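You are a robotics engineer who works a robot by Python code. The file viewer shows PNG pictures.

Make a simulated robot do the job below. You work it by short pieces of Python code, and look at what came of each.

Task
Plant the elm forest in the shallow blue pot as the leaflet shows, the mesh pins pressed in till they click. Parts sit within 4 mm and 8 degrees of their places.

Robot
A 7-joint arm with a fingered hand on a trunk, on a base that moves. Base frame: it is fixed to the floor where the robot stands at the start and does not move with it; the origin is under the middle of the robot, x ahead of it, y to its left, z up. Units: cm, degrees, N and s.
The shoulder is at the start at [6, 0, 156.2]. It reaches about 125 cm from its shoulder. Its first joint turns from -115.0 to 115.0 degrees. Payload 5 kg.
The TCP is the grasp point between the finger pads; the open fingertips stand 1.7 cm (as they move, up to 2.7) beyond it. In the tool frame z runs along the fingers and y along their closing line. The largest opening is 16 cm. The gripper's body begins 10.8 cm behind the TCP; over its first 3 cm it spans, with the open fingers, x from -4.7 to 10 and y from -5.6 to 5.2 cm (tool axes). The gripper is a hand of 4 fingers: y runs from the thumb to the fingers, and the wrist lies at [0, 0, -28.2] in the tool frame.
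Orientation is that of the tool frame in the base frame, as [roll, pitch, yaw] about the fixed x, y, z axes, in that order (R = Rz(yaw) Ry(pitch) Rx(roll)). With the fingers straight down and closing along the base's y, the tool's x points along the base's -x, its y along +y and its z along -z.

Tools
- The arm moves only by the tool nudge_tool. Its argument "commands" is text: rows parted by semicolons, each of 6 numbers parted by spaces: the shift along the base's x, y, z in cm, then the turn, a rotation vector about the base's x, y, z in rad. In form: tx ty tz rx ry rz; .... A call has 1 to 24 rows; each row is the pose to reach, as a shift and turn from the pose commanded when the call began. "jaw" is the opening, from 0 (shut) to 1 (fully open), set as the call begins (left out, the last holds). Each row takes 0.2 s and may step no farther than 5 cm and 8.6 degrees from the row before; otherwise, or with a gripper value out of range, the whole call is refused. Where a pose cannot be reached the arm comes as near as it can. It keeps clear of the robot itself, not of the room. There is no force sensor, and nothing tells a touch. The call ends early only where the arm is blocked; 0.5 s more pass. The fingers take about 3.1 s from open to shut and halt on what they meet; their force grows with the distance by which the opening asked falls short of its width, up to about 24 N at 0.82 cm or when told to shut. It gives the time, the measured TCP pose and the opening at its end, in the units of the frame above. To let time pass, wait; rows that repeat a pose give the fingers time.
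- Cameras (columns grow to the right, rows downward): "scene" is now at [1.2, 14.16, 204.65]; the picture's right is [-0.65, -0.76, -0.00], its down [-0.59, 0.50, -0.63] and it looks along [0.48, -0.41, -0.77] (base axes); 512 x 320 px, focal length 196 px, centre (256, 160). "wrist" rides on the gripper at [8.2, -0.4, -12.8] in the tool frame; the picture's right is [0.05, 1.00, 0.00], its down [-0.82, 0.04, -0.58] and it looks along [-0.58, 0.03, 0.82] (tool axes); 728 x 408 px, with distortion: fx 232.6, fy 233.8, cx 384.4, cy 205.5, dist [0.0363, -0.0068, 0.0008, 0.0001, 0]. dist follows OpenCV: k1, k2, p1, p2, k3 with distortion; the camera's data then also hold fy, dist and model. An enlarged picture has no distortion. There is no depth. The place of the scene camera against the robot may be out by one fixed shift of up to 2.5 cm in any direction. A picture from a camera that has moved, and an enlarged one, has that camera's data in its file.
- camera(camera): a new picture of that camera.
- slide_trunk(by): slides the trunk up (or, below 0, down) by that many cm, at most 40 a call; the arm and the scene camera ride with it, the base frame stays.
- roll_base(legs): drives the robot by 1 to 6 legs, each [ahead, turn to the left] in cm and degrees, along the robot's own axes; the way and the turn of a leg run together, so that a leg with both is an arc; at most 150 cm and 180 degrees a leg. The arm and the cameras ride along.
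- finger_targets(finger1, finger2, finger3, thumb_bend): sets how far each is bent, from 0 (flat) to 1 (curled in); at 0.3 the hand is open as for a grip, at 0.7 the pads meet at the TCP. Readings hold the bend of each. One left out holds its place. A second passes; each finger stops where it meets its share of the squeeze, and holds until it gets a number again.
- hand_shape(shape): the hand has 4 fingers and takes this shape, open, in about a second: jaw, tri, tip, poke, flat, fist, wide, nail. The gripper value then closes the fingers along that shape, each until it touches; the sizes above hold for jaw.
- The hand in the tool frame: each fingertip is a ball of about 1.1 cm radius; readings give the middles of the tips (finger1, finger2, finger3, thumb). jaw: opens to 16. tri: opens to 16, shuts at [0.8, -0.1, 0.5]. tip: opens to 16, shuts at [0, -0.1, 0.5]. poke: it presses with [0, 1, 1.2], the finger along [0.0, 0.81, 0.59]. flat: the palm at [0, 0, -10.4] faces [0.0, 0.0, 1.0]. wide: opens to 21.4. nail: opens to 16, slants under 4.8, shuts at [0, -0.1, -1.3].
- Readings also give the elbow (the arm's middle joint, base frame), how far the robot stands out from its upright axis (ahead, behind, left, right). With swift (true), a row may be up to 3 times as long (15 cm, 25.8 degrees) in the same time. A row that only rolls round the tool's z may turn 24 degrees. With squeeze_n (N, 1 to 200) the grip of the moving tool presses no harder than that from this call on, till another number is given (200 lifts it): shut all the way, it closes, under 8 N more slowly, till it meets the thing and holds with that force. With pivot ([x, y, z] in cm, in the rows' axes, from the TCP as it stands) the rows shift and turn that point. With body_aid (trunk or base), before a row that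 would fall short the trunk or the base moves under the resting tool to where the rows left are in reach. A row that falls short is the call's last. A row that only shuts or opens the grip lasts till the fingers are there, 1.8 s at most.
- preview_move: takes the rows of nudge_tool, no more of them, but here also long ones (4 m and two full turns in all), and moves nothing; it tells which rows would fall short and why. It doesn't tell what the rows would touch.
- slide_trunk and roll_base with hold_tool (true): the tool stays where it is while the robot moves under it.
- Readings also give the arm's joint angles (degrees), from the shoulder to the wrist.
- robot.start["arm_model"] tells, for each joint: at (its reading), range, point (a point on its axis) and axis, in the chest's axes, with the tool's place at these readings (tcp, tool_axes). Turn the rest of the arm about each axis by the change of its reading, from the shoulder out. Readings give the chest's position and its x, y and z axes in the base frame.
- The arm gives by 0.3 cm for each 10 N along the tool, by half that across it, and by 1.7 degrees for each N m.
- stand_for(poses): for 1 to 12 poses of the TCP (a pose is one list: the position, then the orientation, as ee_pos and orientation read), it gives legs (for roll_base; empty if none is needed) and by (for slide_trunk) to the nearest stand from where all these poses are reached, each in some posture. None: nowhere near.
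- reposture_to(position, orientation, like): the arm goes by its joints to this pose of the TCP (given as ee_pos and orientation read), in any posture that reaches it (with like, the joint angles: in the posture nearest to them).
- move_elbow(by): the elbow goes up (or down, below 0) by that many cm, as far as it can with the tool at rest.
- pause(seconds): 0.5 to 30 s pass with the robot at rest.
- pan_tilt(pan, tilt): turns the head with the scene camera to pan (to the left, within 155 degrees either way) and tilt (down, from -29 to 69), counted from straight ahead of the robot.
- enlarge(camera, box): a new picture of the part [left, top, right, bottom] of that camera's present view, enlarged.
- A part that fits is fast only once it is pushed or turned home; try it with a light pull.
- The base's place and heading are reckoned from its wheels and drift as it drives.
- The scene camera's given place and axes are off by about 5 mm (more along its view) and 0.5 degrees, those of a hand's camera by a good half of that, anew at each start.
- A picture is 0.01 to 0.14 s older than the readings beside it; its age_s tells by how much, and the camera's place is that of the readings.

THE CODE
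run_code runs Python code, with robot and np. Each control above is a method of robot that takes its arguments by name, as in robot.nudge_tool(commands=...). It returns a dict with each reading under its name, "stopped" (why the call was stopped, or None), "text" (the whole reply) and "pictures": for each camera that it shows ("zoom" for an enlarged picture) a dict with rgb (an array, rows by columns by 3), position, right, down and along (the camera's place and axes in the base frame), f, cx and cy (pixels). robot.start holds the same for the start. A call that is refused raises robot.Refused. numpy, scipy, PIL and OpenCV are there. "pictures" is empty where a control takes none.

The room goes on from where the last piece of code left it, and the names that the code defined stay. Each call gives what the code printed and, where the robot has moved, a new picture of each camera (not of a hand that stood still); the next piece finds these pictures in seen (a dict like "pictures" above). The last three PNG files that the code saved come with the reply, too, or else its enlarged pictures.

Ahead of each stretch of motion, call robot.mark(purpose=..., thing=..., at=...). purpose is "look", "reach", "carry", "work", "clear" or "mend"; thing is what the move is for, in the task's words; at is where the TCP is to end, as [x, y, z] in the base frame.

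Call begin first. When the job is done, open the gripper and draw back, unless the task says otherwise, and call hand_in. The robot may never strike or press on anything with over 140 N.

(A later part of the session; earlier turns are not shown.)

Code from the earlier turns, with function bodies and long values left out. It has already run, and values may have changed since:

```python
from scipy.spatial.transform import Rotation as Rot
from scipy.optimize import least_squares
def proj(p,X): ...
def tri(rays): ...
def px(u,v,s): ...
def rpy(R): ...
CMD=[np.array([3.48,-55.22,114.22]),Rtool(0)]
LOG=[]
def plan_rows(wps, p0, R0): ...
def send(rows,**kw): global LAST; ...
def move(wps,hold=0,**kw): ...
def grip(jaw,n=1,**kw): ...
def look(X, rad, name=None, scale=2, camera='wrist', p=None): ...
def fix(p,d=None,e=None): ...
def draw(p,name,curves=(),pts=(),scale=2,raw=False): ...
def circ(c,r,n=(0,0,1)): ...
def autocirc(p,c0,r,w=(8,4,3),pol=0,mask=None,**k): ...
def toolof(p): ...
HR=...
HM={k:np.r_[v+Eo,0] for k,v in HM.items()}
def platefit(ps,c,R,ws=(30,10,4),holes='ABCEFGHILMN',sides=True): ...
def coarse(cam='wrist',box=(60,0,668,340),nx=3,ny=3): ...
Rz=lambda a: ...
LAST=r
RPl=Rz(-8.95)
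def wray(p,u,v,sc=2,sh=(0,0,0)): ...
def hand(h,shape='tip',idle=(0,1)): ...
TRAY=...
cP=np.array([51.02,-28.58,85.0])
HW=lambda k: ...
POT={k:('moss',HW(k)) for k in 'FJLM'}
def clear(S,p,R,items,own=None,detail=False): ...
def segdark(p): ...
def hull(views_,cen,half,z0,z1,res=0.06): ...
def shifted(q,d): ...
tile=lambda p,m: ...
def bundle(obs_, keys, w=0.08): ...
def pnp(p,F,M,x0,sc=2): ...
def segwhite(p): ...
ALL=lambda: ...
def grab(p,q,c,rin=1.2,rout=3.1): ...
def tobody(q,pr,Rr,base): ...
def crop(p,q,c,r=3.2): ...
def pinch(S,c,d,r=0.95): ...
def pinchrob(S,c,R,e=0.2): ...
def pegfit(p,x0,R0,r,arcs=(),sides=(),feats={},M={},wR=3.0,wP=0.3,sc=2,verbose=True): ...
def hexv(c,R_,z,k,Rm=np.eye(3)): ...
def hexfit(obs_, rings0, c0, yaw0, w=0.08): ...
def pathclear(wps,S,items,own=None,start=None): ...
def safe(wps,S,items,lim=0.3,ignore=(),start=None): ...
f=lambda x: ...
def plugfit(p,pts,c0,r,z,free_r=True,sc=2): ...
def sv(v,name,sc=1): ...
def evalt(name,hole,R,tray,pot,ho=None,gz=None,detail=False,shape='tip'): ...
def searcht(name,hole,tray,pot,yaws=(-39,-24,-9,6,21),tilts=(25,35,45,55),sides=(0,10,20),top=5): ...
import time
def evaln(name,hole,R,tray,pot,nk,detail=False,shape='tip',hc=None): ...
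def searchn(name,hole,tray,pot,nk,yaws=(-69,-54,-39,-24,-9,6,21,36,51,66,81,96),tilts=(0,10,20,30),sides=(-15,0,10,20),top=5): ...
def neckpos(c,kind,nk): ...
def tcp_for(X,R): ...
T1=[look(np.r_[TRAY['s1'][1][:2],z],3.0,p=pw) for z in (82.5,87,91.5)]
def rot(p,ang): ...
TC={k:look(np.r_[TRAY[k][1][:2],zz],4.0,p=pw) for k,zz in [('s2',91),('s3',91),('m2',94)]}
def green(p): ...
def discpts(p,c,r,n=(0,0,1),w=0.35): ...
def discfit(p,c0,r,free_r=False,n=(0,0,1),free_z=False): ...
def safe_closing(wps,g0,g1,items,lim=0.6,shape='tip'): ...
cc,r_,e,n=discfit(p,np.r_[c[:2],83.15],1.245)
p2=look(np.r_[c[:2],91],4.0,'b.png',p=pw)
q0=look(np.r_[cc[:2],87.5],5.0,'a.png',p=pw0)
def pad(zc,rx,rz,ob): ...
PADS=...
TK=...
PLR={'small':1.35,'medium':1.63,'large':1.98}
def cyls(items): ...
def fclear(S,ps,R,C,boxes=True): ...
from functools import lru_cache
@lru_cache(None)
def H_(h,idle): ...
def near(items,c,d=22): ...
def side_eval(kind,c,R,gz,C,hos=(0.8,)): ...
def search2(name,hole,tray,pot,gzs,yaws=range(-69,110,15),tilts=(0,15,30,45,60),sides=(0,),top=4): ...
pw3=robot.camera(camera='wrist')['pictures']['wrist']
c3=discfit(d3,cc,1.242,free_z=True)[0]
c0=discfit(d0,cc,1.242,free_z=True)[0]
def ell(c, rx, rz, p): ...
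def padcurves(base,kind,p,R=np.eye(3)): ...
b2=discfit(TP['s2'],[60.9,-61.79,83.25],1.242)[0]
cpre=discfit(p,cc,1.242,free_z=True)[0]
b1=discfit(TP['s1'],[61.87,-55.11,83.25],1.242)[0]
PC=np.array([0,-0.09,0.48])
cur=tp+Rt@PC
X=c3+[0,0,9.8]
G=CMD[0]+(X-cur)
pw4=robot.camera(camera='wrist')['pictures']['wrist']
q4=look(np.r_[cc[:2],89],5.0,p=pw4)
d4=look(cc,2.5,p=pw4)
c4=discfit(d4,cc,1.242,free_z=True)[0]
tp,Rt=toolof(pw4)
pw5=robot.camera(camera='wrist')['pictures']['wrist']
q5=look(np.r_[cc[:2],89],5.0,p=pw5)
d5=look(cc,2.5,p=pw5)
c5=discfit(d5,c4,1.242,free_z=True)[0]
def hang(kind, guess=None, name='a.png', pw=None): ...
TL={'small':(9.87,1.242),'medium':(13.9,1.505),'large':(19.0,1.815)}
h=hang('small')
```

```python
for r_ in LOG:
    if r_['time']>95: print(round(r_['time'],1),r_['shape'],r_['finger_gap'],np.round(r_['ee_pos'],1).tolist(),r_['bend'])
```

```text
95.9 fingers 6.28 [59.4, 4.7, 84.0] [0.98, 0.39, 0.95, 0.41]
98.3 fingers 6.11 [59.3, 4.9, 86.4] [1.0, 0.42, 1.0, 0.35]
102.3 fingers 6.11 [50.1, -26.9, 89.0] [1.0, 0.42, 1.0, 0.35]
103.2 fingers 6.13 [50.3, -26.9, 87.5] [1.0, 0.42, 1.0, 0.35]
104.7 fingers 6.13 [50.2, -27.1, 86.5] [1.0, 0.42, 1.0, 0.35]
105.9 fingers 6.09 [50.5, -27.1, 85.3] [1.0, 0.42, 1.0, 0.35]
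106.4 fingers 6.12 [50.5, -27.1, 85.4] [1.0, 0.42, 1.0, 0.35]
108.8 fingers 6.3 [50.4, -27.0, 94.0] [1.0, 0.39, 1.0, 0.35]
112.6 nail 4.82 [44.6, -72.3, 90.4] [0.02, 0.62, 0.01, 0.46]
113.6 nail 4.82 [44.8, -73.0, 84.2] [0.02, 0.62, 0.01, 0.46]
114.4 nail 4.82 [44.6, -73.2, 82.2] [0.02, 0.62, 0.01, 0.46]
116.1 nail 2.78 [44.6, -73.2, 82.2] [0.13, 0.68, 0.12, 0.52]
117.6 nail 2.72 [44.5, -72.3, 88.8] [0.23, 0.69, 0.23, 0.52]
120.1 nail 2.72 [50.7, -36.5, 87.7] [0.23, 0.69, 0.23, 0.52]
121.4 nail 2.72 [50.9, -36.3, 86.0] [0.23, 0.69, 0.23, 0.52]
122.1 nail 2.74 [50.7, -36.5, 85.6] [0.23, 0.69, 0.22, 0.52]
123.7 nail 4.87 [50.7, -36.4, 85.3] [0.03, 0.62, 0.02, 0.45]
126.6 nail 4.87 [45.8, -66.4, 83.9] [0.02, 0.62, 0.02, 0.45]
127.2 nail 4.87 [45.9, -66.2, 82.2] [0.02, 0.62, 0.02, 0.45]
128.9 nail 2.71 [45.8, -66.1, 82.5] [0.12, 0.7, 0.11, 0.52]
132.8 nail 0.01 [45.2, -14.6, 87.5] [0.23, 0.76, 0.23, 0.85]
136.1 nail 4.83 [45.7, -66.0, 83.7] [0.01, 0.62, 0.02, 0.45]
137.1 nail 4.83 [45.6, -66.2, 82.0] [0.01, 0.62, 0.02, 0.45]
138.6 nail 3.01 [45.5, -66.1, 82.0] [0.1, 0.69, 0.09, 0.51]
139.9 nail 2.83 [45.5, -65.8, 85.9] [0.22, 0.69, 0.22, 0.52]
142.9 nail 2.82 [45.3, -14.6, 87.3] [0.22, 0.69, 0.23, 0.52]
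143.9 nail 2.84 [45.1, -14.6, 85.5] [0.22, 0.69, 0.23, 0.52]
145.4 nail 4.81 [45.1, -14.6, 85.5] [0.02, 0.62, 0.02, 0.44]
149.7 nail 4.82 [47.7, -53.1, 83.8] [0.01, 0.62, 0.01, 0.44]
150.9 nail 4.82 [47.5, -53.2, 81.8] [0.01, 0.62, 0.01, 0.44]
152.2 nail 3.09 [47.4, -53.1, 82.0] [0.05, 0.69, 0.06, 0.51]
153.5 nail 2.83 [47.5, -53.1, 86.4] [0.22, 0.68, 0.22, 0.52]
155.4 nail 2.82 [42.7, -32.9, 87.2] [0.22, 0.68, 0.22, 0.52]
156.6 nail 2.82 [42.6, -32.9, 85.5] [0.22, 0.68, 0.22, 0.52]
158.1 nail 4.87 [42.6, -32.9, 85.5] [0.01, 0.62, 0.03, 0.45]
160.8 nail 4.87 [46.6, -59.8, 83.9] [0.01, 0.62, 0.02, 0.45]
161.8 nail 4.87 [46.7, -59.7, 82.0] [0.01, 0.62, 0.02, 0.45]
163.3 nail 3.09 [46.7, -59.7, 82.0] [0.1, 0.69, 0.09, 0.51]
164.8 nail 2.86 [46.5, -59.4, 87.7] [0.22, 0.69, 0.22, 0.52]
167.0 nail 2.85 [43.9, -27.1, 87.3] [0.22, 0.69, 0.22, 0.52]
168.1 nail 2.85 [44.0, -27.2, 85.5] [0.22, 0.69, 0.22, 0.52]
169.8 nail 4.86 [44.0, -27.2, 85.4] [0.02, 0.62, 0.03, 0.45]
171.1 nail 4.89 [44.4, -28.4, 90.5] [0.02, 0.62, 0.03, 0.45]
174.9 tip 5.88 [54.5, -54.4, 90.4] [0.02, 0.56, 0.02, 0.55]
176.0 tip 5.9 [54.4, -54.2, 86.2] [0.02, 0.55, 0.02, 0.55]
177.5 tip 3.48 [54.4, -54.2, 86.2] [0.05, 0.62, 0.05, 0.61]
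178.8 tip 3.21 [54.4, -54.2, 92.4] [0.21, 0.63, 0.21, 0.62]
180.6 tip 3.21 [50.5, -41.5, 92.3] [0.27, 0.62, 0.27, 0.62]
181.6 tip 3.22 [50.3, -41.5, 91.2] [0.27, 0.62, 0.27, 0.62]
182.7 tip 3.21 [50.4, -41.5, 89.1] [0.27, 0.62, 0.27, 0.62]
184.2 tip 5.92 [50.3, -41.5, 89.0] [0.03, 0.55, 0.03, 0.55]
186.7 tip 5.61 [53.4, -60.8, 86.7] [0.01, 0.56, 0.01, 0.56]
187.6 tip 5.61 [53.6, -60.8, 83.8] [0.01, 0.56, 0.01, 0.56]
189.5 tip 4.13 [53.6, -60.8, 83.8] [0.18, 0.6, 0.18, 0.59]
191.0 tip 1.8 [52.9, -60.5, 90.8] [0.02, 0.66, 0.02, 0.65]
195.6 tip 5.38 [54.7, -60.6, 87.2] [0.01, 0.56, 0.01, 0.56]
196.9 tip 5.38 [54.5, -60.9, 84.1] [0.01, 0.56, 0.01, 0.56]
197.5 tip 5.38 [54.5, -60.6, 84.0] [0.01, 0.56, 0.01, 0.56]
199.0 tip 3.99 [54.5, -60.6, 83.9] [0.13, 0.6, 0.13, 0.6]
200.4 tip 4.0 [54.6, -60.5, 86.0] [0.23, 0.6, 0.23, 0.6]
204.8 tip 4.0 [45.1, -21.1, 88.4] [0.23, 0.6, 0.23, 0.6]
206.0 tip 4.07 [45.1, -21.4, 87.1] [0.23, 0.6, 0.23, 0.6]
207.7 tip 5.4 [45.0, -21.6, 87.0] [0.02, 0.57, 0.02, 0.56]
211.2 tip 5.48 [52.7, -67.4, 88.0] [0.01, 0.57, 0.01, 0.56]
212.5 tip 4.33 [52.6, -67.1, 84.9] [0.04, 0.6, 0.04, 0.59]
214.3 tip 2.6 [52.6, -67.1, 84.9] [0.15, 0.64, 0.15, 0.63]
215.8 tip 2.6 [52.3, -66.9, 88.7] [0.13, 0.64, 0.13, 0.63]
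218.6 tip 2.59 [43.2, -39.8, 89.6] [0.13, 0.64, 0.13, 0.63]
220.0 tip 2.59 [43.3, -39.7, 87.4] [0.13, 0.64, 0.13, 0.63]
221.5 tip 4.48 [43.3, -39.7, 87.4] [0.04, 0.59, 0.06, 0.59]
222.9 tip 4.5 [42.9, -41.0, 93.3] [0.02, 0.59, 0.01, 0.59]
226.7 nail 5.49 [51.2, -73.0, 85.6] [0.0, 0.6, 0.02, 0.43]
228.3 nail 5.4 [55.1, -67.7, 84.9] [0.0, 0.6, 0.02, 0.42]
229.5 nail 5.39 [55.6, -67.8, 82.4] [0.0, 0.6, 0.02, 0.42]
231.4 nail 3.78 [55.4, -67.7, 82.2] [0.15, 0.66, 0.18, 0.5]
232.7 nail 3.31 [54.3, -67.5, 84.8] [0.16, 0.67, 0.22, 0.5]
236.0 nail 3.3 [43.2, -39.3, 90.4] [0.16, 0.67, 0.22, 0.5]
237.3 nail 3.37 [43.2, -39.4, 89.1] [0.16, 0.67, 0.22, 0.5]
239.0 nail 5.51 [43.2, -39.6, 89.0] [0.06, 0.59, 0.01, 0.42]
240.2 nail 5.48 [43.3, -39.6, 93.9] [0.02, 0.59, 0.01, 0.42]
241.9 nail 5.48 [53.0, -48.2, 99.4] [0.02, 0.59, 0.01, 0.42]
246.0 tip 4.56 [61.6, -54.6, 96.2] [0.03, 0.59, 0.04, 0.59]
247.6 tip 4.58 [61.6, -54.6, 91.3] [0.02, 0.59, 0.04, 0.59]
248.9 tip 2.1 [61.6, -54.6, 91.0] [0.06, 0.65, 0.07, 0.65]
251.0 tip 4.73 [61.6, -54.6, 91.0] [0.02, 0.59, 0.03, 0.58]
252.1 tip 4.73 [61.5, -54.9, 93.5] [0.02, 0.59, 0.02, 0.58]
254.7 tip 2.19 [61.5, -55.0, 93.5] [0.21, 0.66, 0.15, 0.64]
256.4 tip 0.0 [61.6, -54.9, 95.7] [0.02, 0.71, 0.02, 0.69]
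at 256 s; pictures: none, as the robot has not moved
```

```python
for r_ in LOG:
    if r_['shape'] in('fingers','jaw','poke','tri'): print(round(r_['time'],1),r_['shape'],r_['finger_gap'],r_['bend'],r_['fingertips'])
def handJ(h,ho=None):
    S=hand(h,'tip',());F=S[(S[:,4]>=2)&(S[:,4]<3)].copy() if ho is None else hand(ho,'tip',());F=F[(F[:,4]>=2)&(F[:,4]<3)].copy();o=[S]
    for x in (3,-3): G_=F.copy();G_[:,0]=x;G_[:,4]=3;o.append(G_)
    return np.vstack(o)
@lru_cache(None)
def H_(h,idle): return handJ(h)
t0=time.time()
tr=dict(TRAY);po=dict(POT)
for name,hole in [('s1','A'),('s2','B'),('s3','I'),('s4','H'),('m1','D'),('m2','C'),('big','E')]:
    print(name,hole)
    o=search2(name,hole,tr,po,{'small':(3.5,4.2,5),'medium':(5.1,6,6.7),'large':(6.5,8.3,9.5)}[tr[name][0]],yaws=range(-99,190,10),tilts=(0,10,20,30,40,50))
    po[hole]=(tr[name][0],HW(hole)-[0,0,0.6]);del tr[name]
print(time.time()-t0)
```

```text
45.1 fingers 11.86 [0.14, 0.74, 0.15, 0.58] [[2.91, 11.12, -0.35], [-0.05, 1.14, -1.15], [-2.99, 10.78, -0.11], [-0.05, -1.89, -1.34]]
46.0 fingers 11.86 [0.14, 0.74, 0.15, 0.58] [[2.91, 11.12, -0.35], [-0.05, 1.14, -1.15], [-2.99, 10.78, -0.11], [-0.05, -1.89, -1.34]]
47.2 fingers 12.27 [0.11, 0.74, 0.14, 0.57] [[3.02, 11.42, -0.72], [0.06, 1.15, -1.3], [-2.97, 10.87, -0.14], [0.03, -2.02, -1.43]]
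48.5 fingers 13.33 [0.02, 0.75, 0.1, 0.56] [[2.96, 12.39, -1.53], [0.02, 0.99, -1.31], [-3.0, 11.51, -0.56], [0.01, -2.07, -1.46]]
94.6 fingers 5.31 [0.92, 0.39, 0.89, 0.41] [[3.06, -2.57, -3.15], [0.02, 7.39, 0.52], [-3.07, -2.43, -2.54], [-0.02, -7.57, 0.39]]
95.9 fingers 6.28 [0.98, 0.39, 0.95, 0.41] [[2.98, -2.58, -4.88], [0.02, 7.39, 0.52], [-2.96, -2.58, -4.23], [0.05, -7.45, 0.35]]
98.3 fingers 6.11 [1.0, 0.42, 1.0, 0.35] [[3.02, -2.48, -5.3], [-0.03, 6.61, 0.67], [-2.93, -2.47, -5.29], [0.06, -6.18, 0.71]]
102.3 fingers 6.11 [1.0, 0.42, 1.0, 0.35] [[3.02, -2.48, -5.3], [-0.03, 6.61, 0.67], [-2.93, -2.47, -5.29], [0.06, -6.18, 0.71]]
103.2 fingers 6.13 [1.0, 0.42, 1.0, 0.35] [[3.02, -2.48, -5.3], [-0.03, 6.61, 0.67], [-2.93, -2.47, -5.29], [0.06, -6.18, 0.71]]
104.7 fingers 6.13 [1.0, 0.42, 1.0, 0.35] [[3.02, -2.48, -5.3], [-0.03, 6.61, 0.67], [-2.93, -2.47, -5.29], [0.06, -6.18, 0.71]]
105.9 fingers 6.09 [1.0, 0.42, 1.0, 0.35] [[3.02, -2.48, -5.3], [-0.03, 6.61, 0.67], [-2.93, -2.47, -5.29], [0.01, -6.02, 0.67]]
106.4 fingers 6.12 [1.0, 0.42, 1.0, 0.35] [[3.02, -2.48, -5.3], [-0.03, 6.61, 0.67], [-2.93, -2.47, -5.29], [0.01, -6.02, 0.67]]
108.8 fingers 6.3 [1.0, 0.39, 1.0, 0.35] [[3.02, -2.48, -5.3], [0.04, 7.17, 0.56], [-2.93, -2.47, -5.29], [0.06, -7.11, 0.33]]
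s1 A
   (0.42, -39, 10, 0, 3.5, [0.6, 0.55, 0.42, 20.0, 0.8], [1.26, 0.55, 1.07, 0.0, 0.8])
   (0.33, -29, 20, 0, 4.2, [0.53, 0.33, 0.34, 0.0, 0.8], [1.46, 0.33, 0.43, 0.0, 0.8])
   (0.23, -69, 30, 0, 3.5, [0.48, 0.27, 0.23, 0.0, 0.8], [0.29, 0.27, 0.29, 0.0, 0.8])
   (0.19, -49, 20, 0, 3.5, [0.76, 0.67, 0.19, 20.0, 0.8], [0.76, 0.67, 0.76, 0.0, 0.8])
s2 B
   (-0.24, -89, 30, 0, 3.5, [0.19, 0.31, -0.24, 60.0, 0.8], [0.29, 0.31, 0.04, 20.0, 0.8])
   (-0.27, -89, 40, 0, 3.5, [0.15, 0.01, -0.27, 20.0, 0.8], [-0.14, 0.01, -0.14, 60.0, 0.8])
   (-0.28, -79, 40, 0, 4.2, [1.01, 0.16, 0.24, 0.0, 0.8], [0.36, 0.16, -0.28, 60.0, 0.8])
   (-0.3, -89, 40, 0, 4.2, [0.2, 0.18, -0.3, 60.0, 0.8], [0.56, 0.18, -0.18, 60.0, 0.8])
s3 I
   (0.23, -69, 10, 0, 3.5, [0.48, 0.7, 0.23, 20.0, 0.8], [1.26, 0.7, 0.57, 20.0, 0.8])
   (0.22, -69, 20, 0, 3.5, [1.07, 0.65, 0.22, 0.0, 0.8], [0.76, 0.65, 0.3, 20.0, 0.8])
   (0.21, -59, 10, 0, 3.5, [1.0, 0.67, 0.21, 0.0, 0.8], [1.26, 0.67, 0.5, 20.0, 0.8])
   (0.19, -49, 20, 0, 3.5, [0.89, 0.67, 0.28, 0.0, 0.8], [0.76, 0.67, 0.19, 20.0, 0.8])
s4 H
   (0.45, -39, 20, 0, 3.5, [0.45, 0.68, 0.93, 0.0, 0.8], [0.76, 0.68, 0.54, 0.0, 0.8])
   (0.33, -29, 20, 0, 4.2, [1.07, 0.33, 0.43, 0.0, 0.8], [0.87, 0.33, 0.43, 0.0, 0.8])
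   (0.32, -39, 20, 0, 4.2, [0.32, 0.36, 0.47, 0.0, 0.8], [1.21, 0.36, 0.47, 0.0, 0.8])
   (0.29, -39, 30, 0, 3.5, [0.89, 0.33, 0.69, 0.0, 0.8], [0.29, 0.33, 0.29, 0.0, 0.8])
m1 D
   (-0.82, 91, 0, 0, 6, [1.12, -0.24, -0.17, 0.0, 0.8], [-0.25, -0.24, -0.82, 60.0, 0.8])
m2 C
   (-0.65, -19, 30, 0, 5.1, [0.13, -0.21, 0.27, 0.0, 0.8], [0.83, -0.21, -0.65, 0.0, 0.8])
   (-0.68, -79, 0, 0, 6, [0.06, 0.14, 0.06, 0.0, 0.8], [-0.16, 0.14, -0.68, 60.0, 0.8])
   (-0.74, -69, 10, 0, 6, [1.88, 0.1, 0.6, 0.0, 0.8], [-0.23, 0.1, -0.74, 60.0, 0.8])
   (-0.78, -69, 0, 0, 6, [-0.03, 0.13, -0.03, 0.0, 0.8], [0.73, 0.13, -0.78, 60.0, 0.8])
big E
   (-9, 181, 50, 0, 8.3, [2.83, 0.4, 0.64, 0.0, 0.8], [-0.79, 0.4, -9.0, 0.0, 0.0])
   (-9, 181, 50, 0, 6.5, [2.33, 1.79, 1.71, 0.0, 0.8], [-1.46, 1.79, -9.0, 0.0, 0.0])
   (-9, 181, 40, 0, 8.3, [2.64, -0.18, 0.17, 0.0, 0.8], [-1.16, -0.18, -9.0, 0.0, 0.0])
   (-9, 181, 40, 0, 6.5, [2.35, 1.0, 1.09, 0.0, 0.8], [-1.28, 1.0, -9.0, 0.0, 0.0])
15.050448656082153
at 256 s; pictures: none, as the robot has not moved
```

```python
robot.mark(purpose='mend',thing='small tree',at=[61.4,-54.9,93.0])
pw6=h['pw'];d6=look(h['c'],2.5,p=pw6);c6=discfit(d6,h['c'],1.242,free_z=True)[0];tp,Rt=toolof(pw6);print(c6.round(2))
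c6[2]=83.05;c6=discfit(d6,c6,1.242)[0];print(c6.round(2))
PC=np.array([0,-0.15,0.5])
X=c6+[0,0,9.45];G=CMD[0]+(X-(tp+Rt@PC));print((G-CMD[0]).round(2))
rows=[(CMD[0].copy(),CMD[1])]*2+plan_rows([(G,None,0.7)],*CMD)
r=send(rows,jaw=0.26)
pw7=robot.camera(camera='wrist')['pictures']['wrist']
q7=look(np.r_[c6[:2],89],5.0,p=pw7);d7=look(c6,2.5,p=pw7)
c7=discfit(d7,c6,1.242,free_z=True)[0];tp,Rt=toolof(pw7);print(c7.round(2),'pad centre in tool',(Rt.T@(c7+[0,0,9.94]-tp)).round(2))
draw(q7,'a.png',[circ(c7,1.242)],[c7+[0,0,9.94]])
```

```text
[ 61.34 -54.88  83.02]
[ 61.34 -54.89  83.05]
[-0.3   0.04 -2.67]
t 258.9 pos [61.36, -54.97, 93.12] ori [-179.9, 0.3, -144.1] gap 4.01 stopped None
 tips [[3.02, 12.4, -1.5], [0.1, 3.15, 0.78], [-2.95, 12.33, -1.55], [-0.09, -3.35, 0.41]] bend [0.02, 0.6, 0.02, 0.6] q [20.7, 65.4, -40.2, 81.6, -130.8, -51.2, -21.8] chest [-0.09, 0.02, 130.21]
 cmd [ 61.33 -54.9   93.2 ] err [ 0.03 -0.07 -0.08] [ 0.1 -0.3 -0.1]
[ 61.41 -54.87  82.91] pad centre in tool [-0.02 -0.05  0.15]
at 259 s; pictures: scene, wrist, a.png
```

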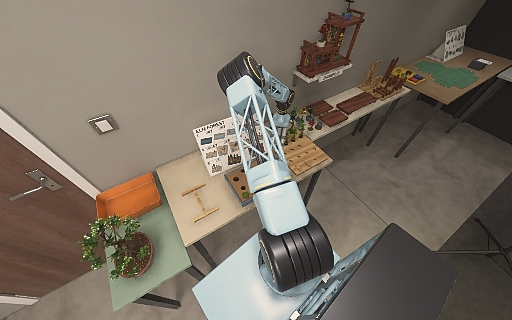

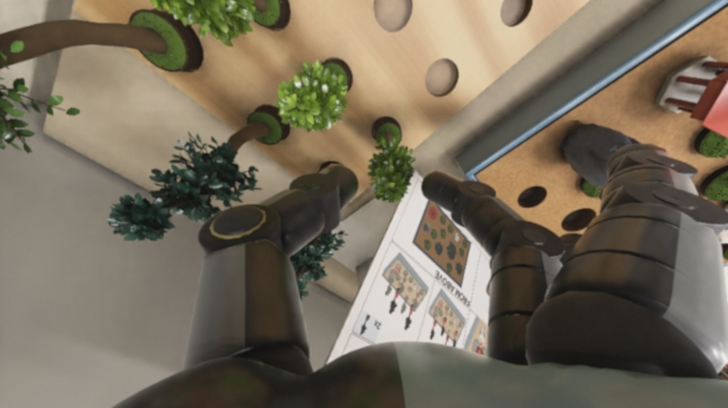

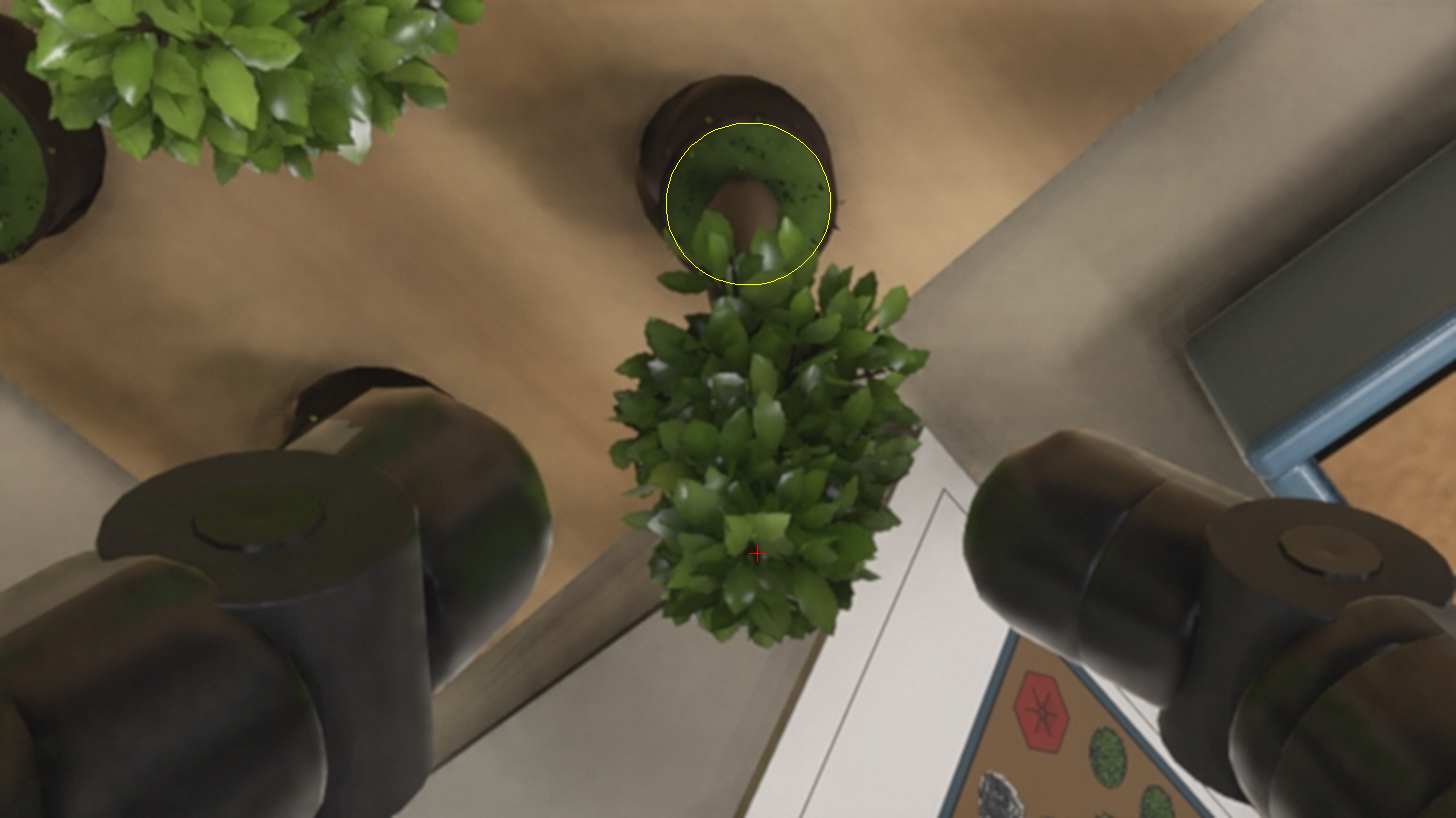

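```python
r=grip(0.0,n=5,squeeze_n=5)
pw8=robot.camera(camera='wrist')['pictures']['wrist']
q8=look(np.r_[c6[:2],89],5.0,p=pw8);d8=look(c6,2.5,p=pw8)
c8=discfit(d8,c7,1.242,free_z=True)[0];print(c8.round(2),(Rt.T@(c8-c7)).round(2))
draw(q8,'a.png',[circ(c8,1.242)],[c7+[0,0,9.94]])
```

```text
t 261.0 pos [61.37, -54.99, 93.09] ori [-179.9, 0.3, -144.1] gap 1.97 stopped None
 tips [[2.99, 10.23, 0.06], [0.07, 2.09, 0.7], [-3.01, 10.1, 0.19], [-0.02, -2.34, 0.37]] bend [0.21, 0.65, 0.21, 0.65] q [20.7, 65.5, -40.2, 81.6, -130.8, -51.2, -21.8] chest [-0.08, 0.01, 130.2]
 cmd [ 61.33 -54.9   93.2 ] err [ 0.04 -0.09 -0.11] [ 0.1 -0.3 -0.1]
[ 61.42 -54.8   82.94] [-0.05  0.05 -0.02]
at 261 s; pictures: scene, wrist, a.png
```

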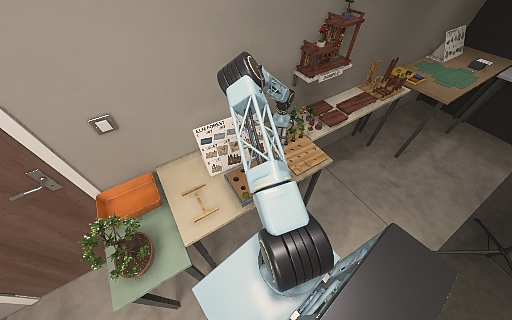

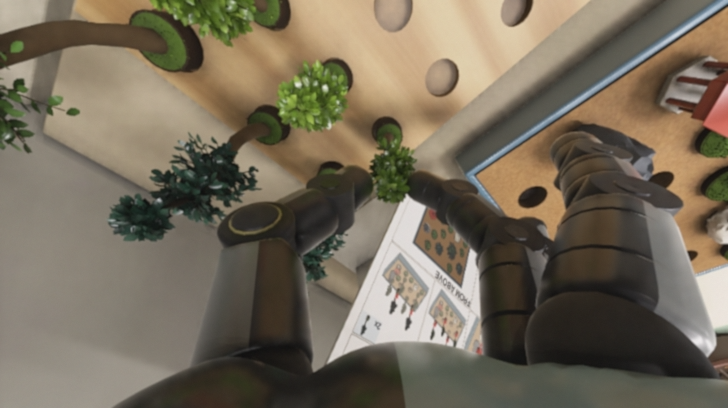

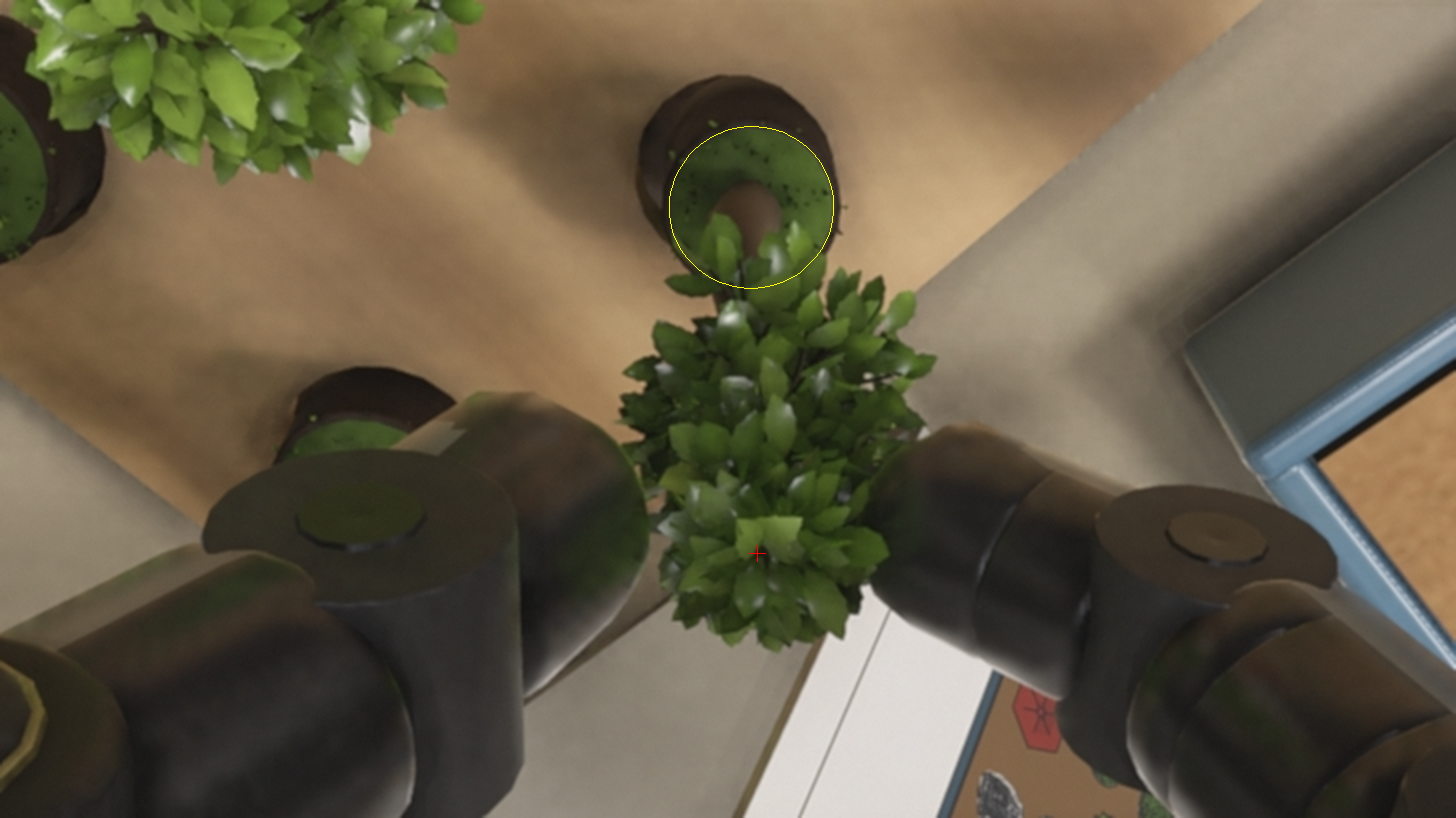

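```python
robot.mark(purpose='carry',thing='small tree',at=list(HW('A')+[0,0,10.8]))
r=move([(CMD[0]+[0,0,0.9],None,0.18)])
pw9=robot.camera(camera='wrist')['pictures']['wrist']
q9=look(np.r_[c6[:2],89.9],5.0,p=pw9);d9=look(c6+[0,0,0.5],2.5,p=pw9)
c9=discfit(d9,c8+[0,0,0.5],1.242,free_z=True)[0];tp9,Rt9=toolof(pw9);tp8,Rt8=toolof(pw8);print(c9.round(2),(Rt9.T@(c9-tp9)).round(2),(Rt8.T@(c8-tp8)).round(2))
draw(q9,'a.png',[circ(c9,1.242)])
```

```text
t 262.2 pos [61.25, -54.87, 94.01] ori [-179.9, 0.3, -144.1] gap 1.97 stopped None
 tips [[3.03, 10.11, 0.16], [0.07, 2.09, 0.7], [-3.03, 9.97, 0.17], [-0.02, -2.34, 0.37]] bend [0.22, 0.65, 0.22, 0.65] q [20.5, 64.8, -40.6, 81.8, -131.0, -51.6, -21.7] chest [-0.09, 0.01, 130.2]
 cmd [ 61.33 -54.9   94.1 ] err [-0.08  0.03 -0.09] [ 0.1 -0.3 -0.1]
[ 61.23 -54.8   84.02] [-0.01  0.02  9.95] [-0.02  0.04 10.04]
at 262 s; pictures: scene, wrist, a.png
```

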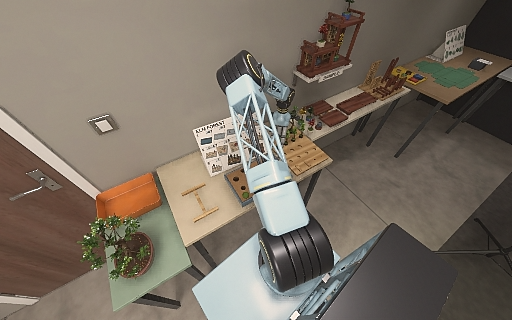

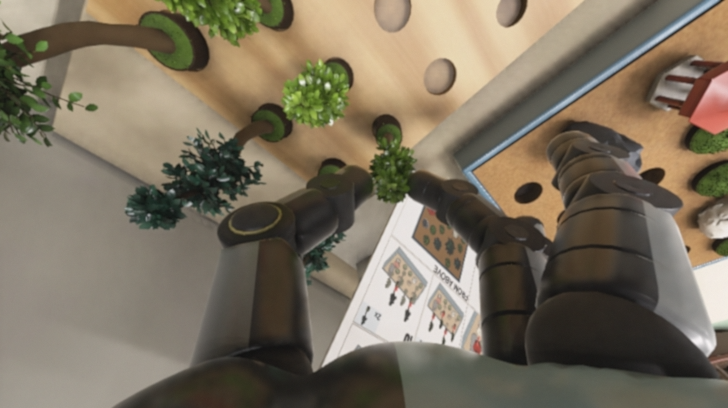

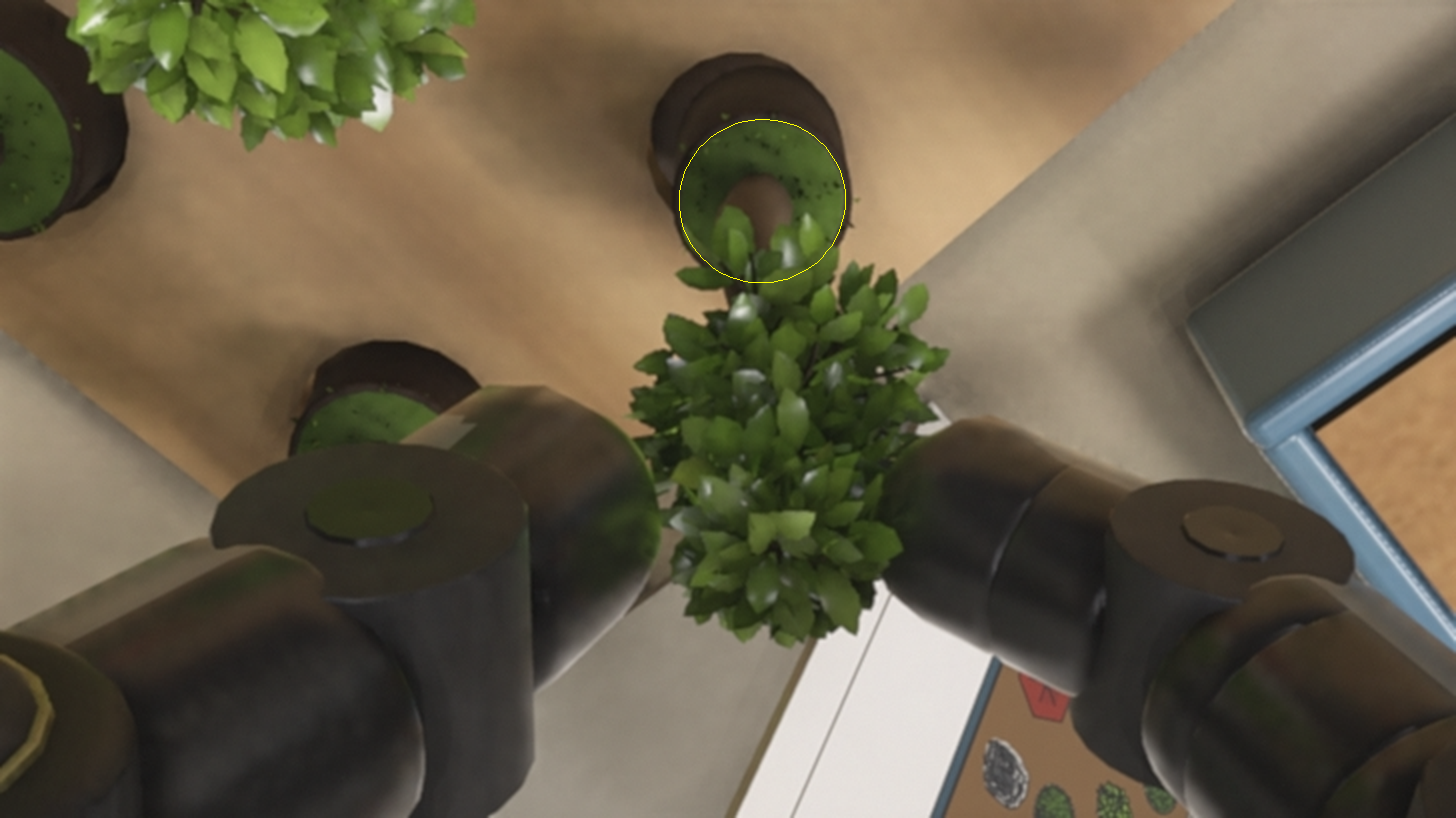

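```python
r=move([(CMD[0]+[0,0,1.0],None,0.25),(CMD[0]+[0,0,3.0],None,0.5)])
TL['small']=(9.45,1.242)
h=hang('small',guess=np.array([0,0.03,10.0]))
q10=look(h['c']+[0,0,5],5.0,'b.png',p=h['pw'])
```

```text
t 264.1 pos [61.31, -54.93, 97.03] ori [-179.8, 0.3, -144.1] gap 1.98 stopped None
 tips [[3.03, 10.11, 0.16], [-0.04, 2.08, 0.56], [-3.03, 9.97, 0.17], [-0.02, -2.34, 0.37]] bend [0.22, 0.65, 0.22, 0.65] q [20.2, 62.3, -41.2, 82.4, -132.9, -53.1, -20.9] chest [-0.09, 0.02, 130.15]
 cmd [ 61.33 -54.9   97.1 ] err [-0.02 -0.03 -0.07] [ 0.01 -0.36 -0.1 ]
disc [ 61.25 -54.78  87.04] in tool [0.01 0.13 9.9 ] len 9.44 axis [ 0.009 -0.018  1.   ] lean 1.1 fit 0.005 51
at 264 s; pictures: scene, wrist, a.png, b.png
```

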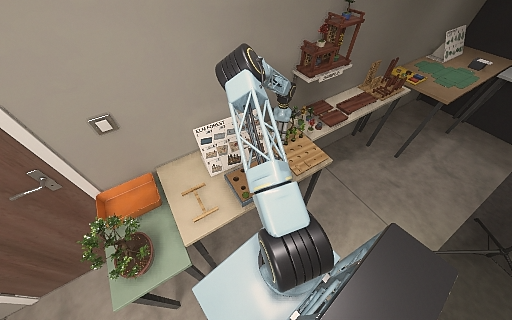

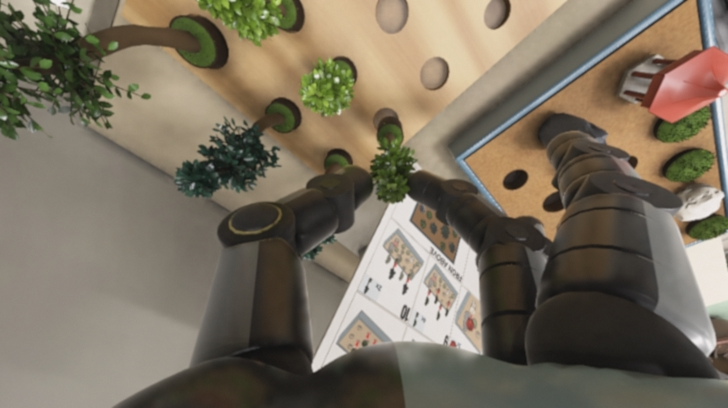

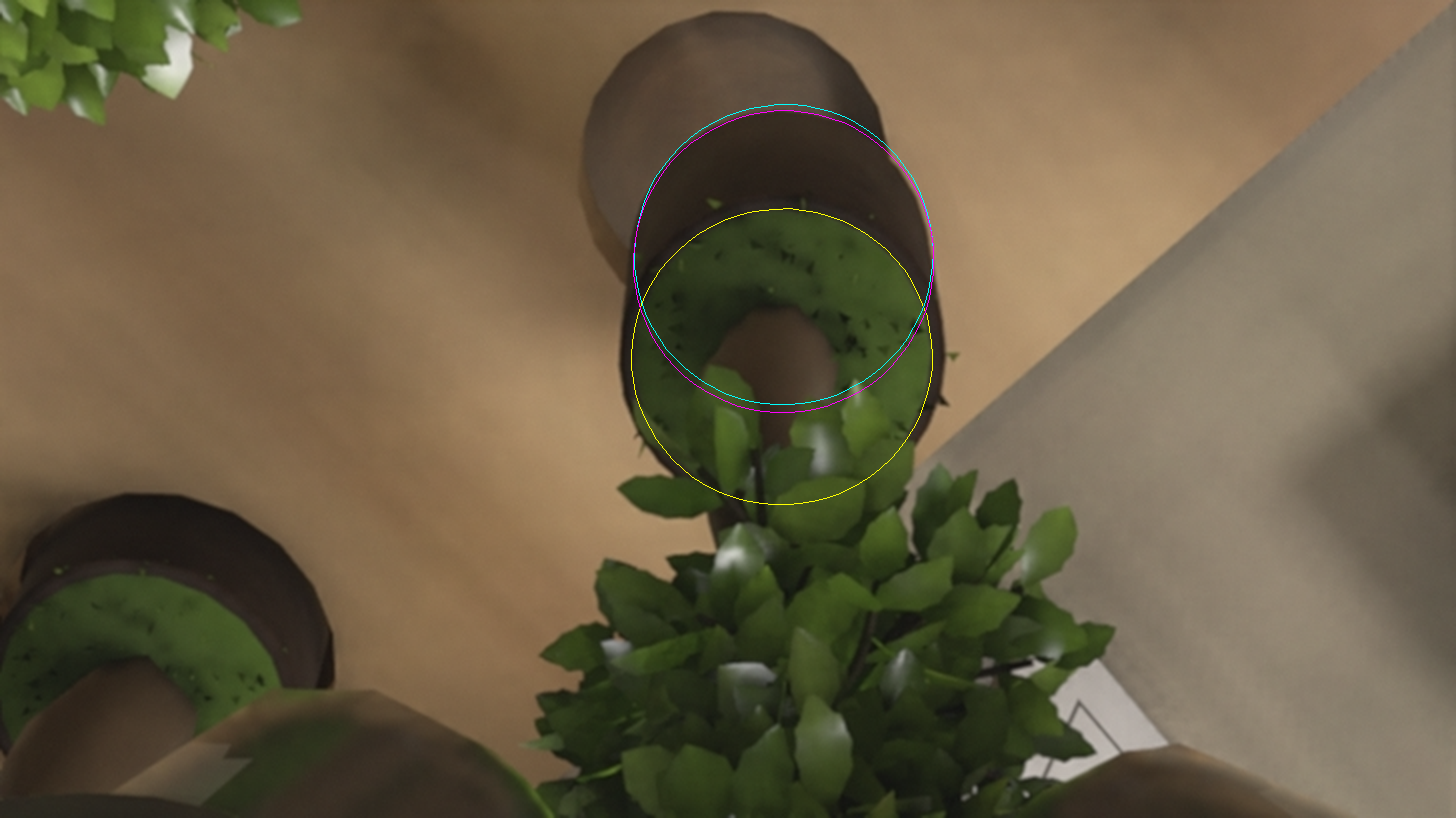

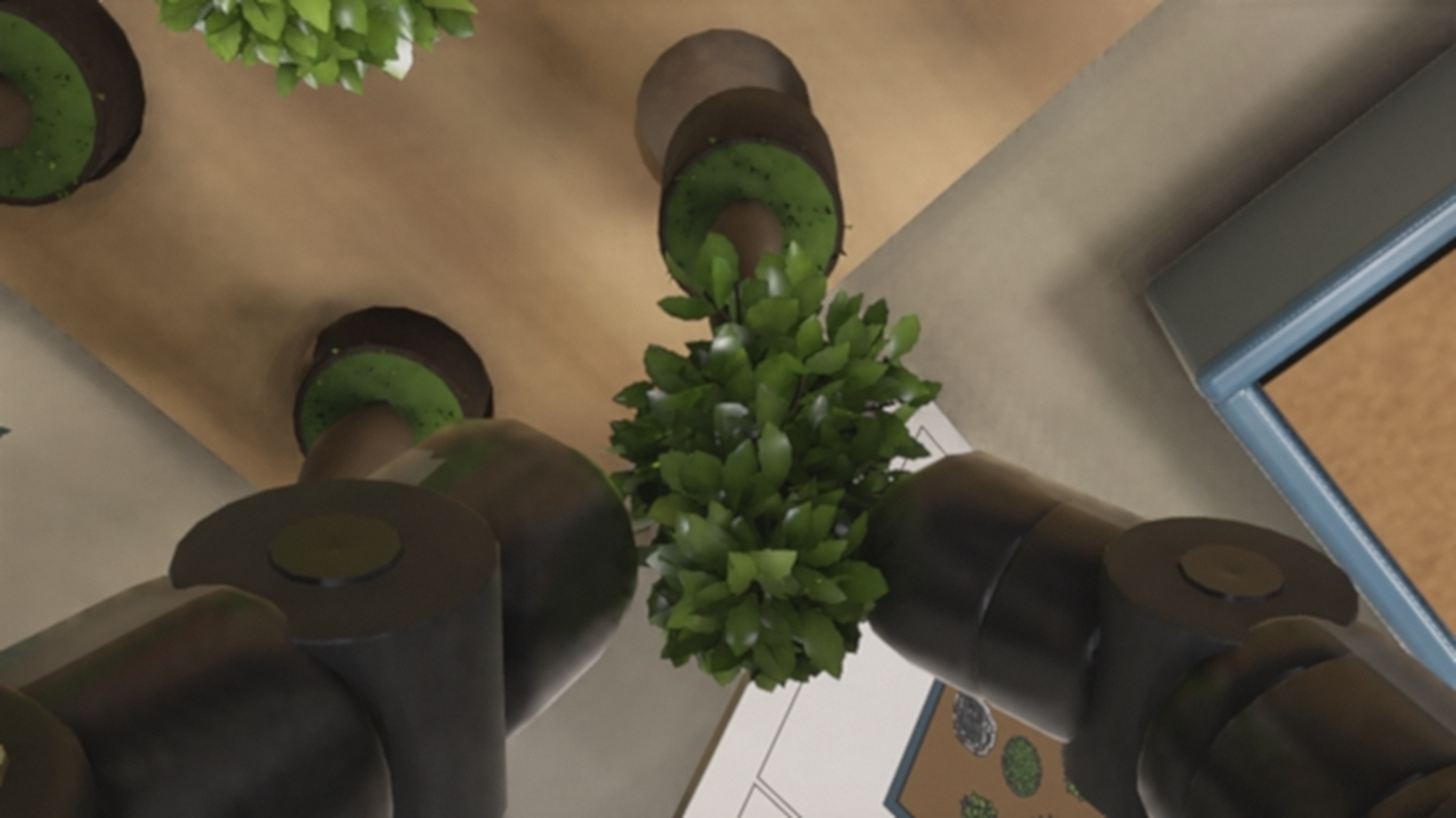

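```python
obsS=[(p2,cpre,{'L1':(665,160),'L2':(722,75),'L3':(812,78),'L4':(950,157),'L5':(983,236),'L6':(620,264),'T':(775,440)}),
      (q0,c0,{'L1':(636,335),'L2':(690,260),'L3':(772,264),'L4':(905,332),'L5':(933,403),'L6':(593,436),'T':(743,650)}),
      (TC['s2'],b2,{'L1':(682,158),'L2':(718,53),'L3':(805,48),'L4':(1052,165),'T':(505,455)}),
      (T1[2],b1,{'L1':(677,135),'L2':(720,43),'L3':(808,48),'L4':(1010,133),'L5':(1052,237),'L6':(633,200)})]
MS={}
for k in ['L1','L2','L3','L4','L5','L6','T']:
    X,e=tri([wray(p_,*F[k],2,-b) for p_,b,F in obsS if k in F]);MS[k]=X;print(k,X.round(2),np.round(e,2))
MS['D']=np.zeros(3)
def treepose(p_,F,M,c,sc=2):
    # disc centre fixed at c; rotation from leaf features
    ks=[k for k in F if k in M];Pm=np.array([M[k] for k in ks]);uv=np.array([px(*F[k],sc) for k in ks]);q=fix(p_);v=c-q['position'];v/=np.linalg.norm(v)
    f=lambda x:np.r_[(proj(q,Pm@Rot.from_rotvec(x[:3]).as_matrix().T+c+x[3]*v)-uv).ravel(),x[3]/0.1]
    s=least_squares(f,np.zeros(4),loss='soft_l1');R=Rot.from_rotvec(s.x[:3]).as_matrix()
    print('tree rpy',rpy(R).round(1),'axis',R[:,2].round(3),'res',np.abs(s.fun).mean().round(2),'dd',s.x[3].round(2));return R
treepose(q0,obsS[1][2],MS,c0)
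Rtr=treepose(q10,{'L1':(657,305),'L2':(715,234),'L3':(794,243),'L4':(915,315),'L5':(941,387),'L6':(614,396),'T':(758,600)},MS,h['c'])
```

```text
L1 [-0.08 -1.54  5.49] [0.03 0.03 0.06 0.01]
L2 [-1.07 -1.58  5.44] [0.   0.01 0.01 0.02]
L3 [-1.67 -0.94  5.74] [0.02 0.01 0.01 0.01]
L4 [-1.88  0.73  5.45] [0.02 0.01 0.   0.01]
L5 [-1.54  1.43  5.85] [0.02 0.05 0.07]
L6 [ 0.86 -1.39  5.85] [0.15 0.21 0.36]
T [-0.05 -0.03 10.05] [0.04 0.04 0.02]
tree rpy [-0.2 -0.   0.9] axis [-0.001  0.003  1.   ] res 1.09 dd -0.05
tree rpy [ 0.3  0.1 -2.1] axis [ 0.001 -0.005  1.   ] res 0.86 dd -0.04
at 264 s; pictures: none, as the robot has not moved
```

```python
def held(kind,h,Rtr=np.eye(3)):
    # spheres of the held tree, tool frame
    S=[];base=h['c']-1.5*Rtr[:,2];z,o,rr=TK[kind]
    def add(zz,ob,r,da=0,db=0): S.append(np.r_[h['Rt'].T@(base+Rtr@(RPl@[da,ob+db,zz])-h['tp']),r,7])
    for zz in (-0.8,0.2,1.1):
        for a in np.arange(0,6.28,0.785): add(zz,0,0.42,(PLR[kind]-0.38)*np.cos(a),(PLR[kind]-0.38)*np.sin(a))
    for zz in np.arange(2,z[-1],1.0): add(zz,np.interp(zz,z,o),np.interp(zz,z,rr)+0.1)
    for zc,rx,rz,ob in PADS[kind]:
        for a in np.arange(0,6.28,0.785): add(zc,ob,rz,(rx-rz)*np.cos(a),(rx-rz)*np.sin(a))
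    return np.array(S)
def tcp_at(h,D,Rn):
    # commanded TCP that brings the held disc to D with the hand at Rn
    dR=Rn@CMD[1].T;return CMD[0]+(np.array(D)-dR@(h['c']-h['tp'])-h['tp'])
S=np.vstack([hand(1.1),held('small',h,Rtr)])
Rn=Rz(2.0)@CMD[1]
items={k:v for k,v in ALL().items() if k!='s1'}
D=HW('A')+[0,0,3.3]
wps=[(tcp_at(h,[61.0,-51.5,89.3],Rn),None,1.2,2.0),(tcp_at(h,D+[0.2,-3,0.9],Rn),Rn,2.5,1.5),(tcp_at(h,D,Rn),Rn,1.0)]
safe(wps,S,items,0.5)
r=move(wps)
h2=hang('small',guess=h['ct'])
def holefit(d,k,Rt,c0=None,lim=0.2):
    hc,_,hr,e=autocirc(d,HW(k) if c0 is None else c0,HR[k],z=85.0,pol=1,free_r=False,mask=lambda D:(D@Rt[:,0])>lim*HR[k]);print('hole',hc.round(2),'vs model',(hc-HW(k)).round(2),round(e,3));return hc
hc=holefit(h2['d'],'A',h2['Rt'])
PV=coarse('wrist',(250,0,600,200),3,3);c1,R1=platefit(PV,cP,RPl,ws=(30,10,4),holes='BCDEHI',sides=False);print('hole by plate',(c1+R1@HM['A']).round(2))
draw(h2['d'],'a.png',[circ(h2['c'],1.242,h2['n']),circ(h2['c']-2.5*h2['n'],1.34,h2['n']),circ(hc,HR['A'])])
```

```text
17 rows [('pot', (0.73, 7, 16)), ('tray', (3.03, 7, 0)), ('m1', (3.53, 1, 0)), ('leaf', (3.59, 7, 3)), ('s2', (4.05, 7, 0))]
t 268.0 pos [59.7, -24.03, 98.37] ori [180.0, -0.1, -142.2] gap 1.98 stopped None
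 tips [[3.03, 10.11, 0.16], [0.04, 2.01, 0.58], [-3.03, 9.97, 0.17], [-0.02, -2.34, 0.37]] bend [0.22, 0.65, 0.22, 0.65] q [-7.2, 47.2, -39.7, 115.1, -128.6, -36.9, -15.1] chest [-0.06, 0.01, 130.24]
 cmd [ 59.66 -23.98  98.36] err [ 0.04 -0.05  0.01] [-0.06  0.08 -0.2 ]
disc [ 59.55 -23.84  88.43] in tool [0.02 0.19 9.86] len 9.39 axis [ 0.02  -0.026  0.999] lean 1.9 fit 0.005 51
hole [ 59.63 -23.83  85.  ] vs model [0.06 0.02 0.  ] 0.008
plate [ 51.126 -28.543  84.958] rpy [ 0.08 -0.01 -8.94] n 149 med 0.007 inl 1.0
hole by plate [ 59.67 -23.81  84.97]
at 268 s; pictures: scene, wrist, a.png
```

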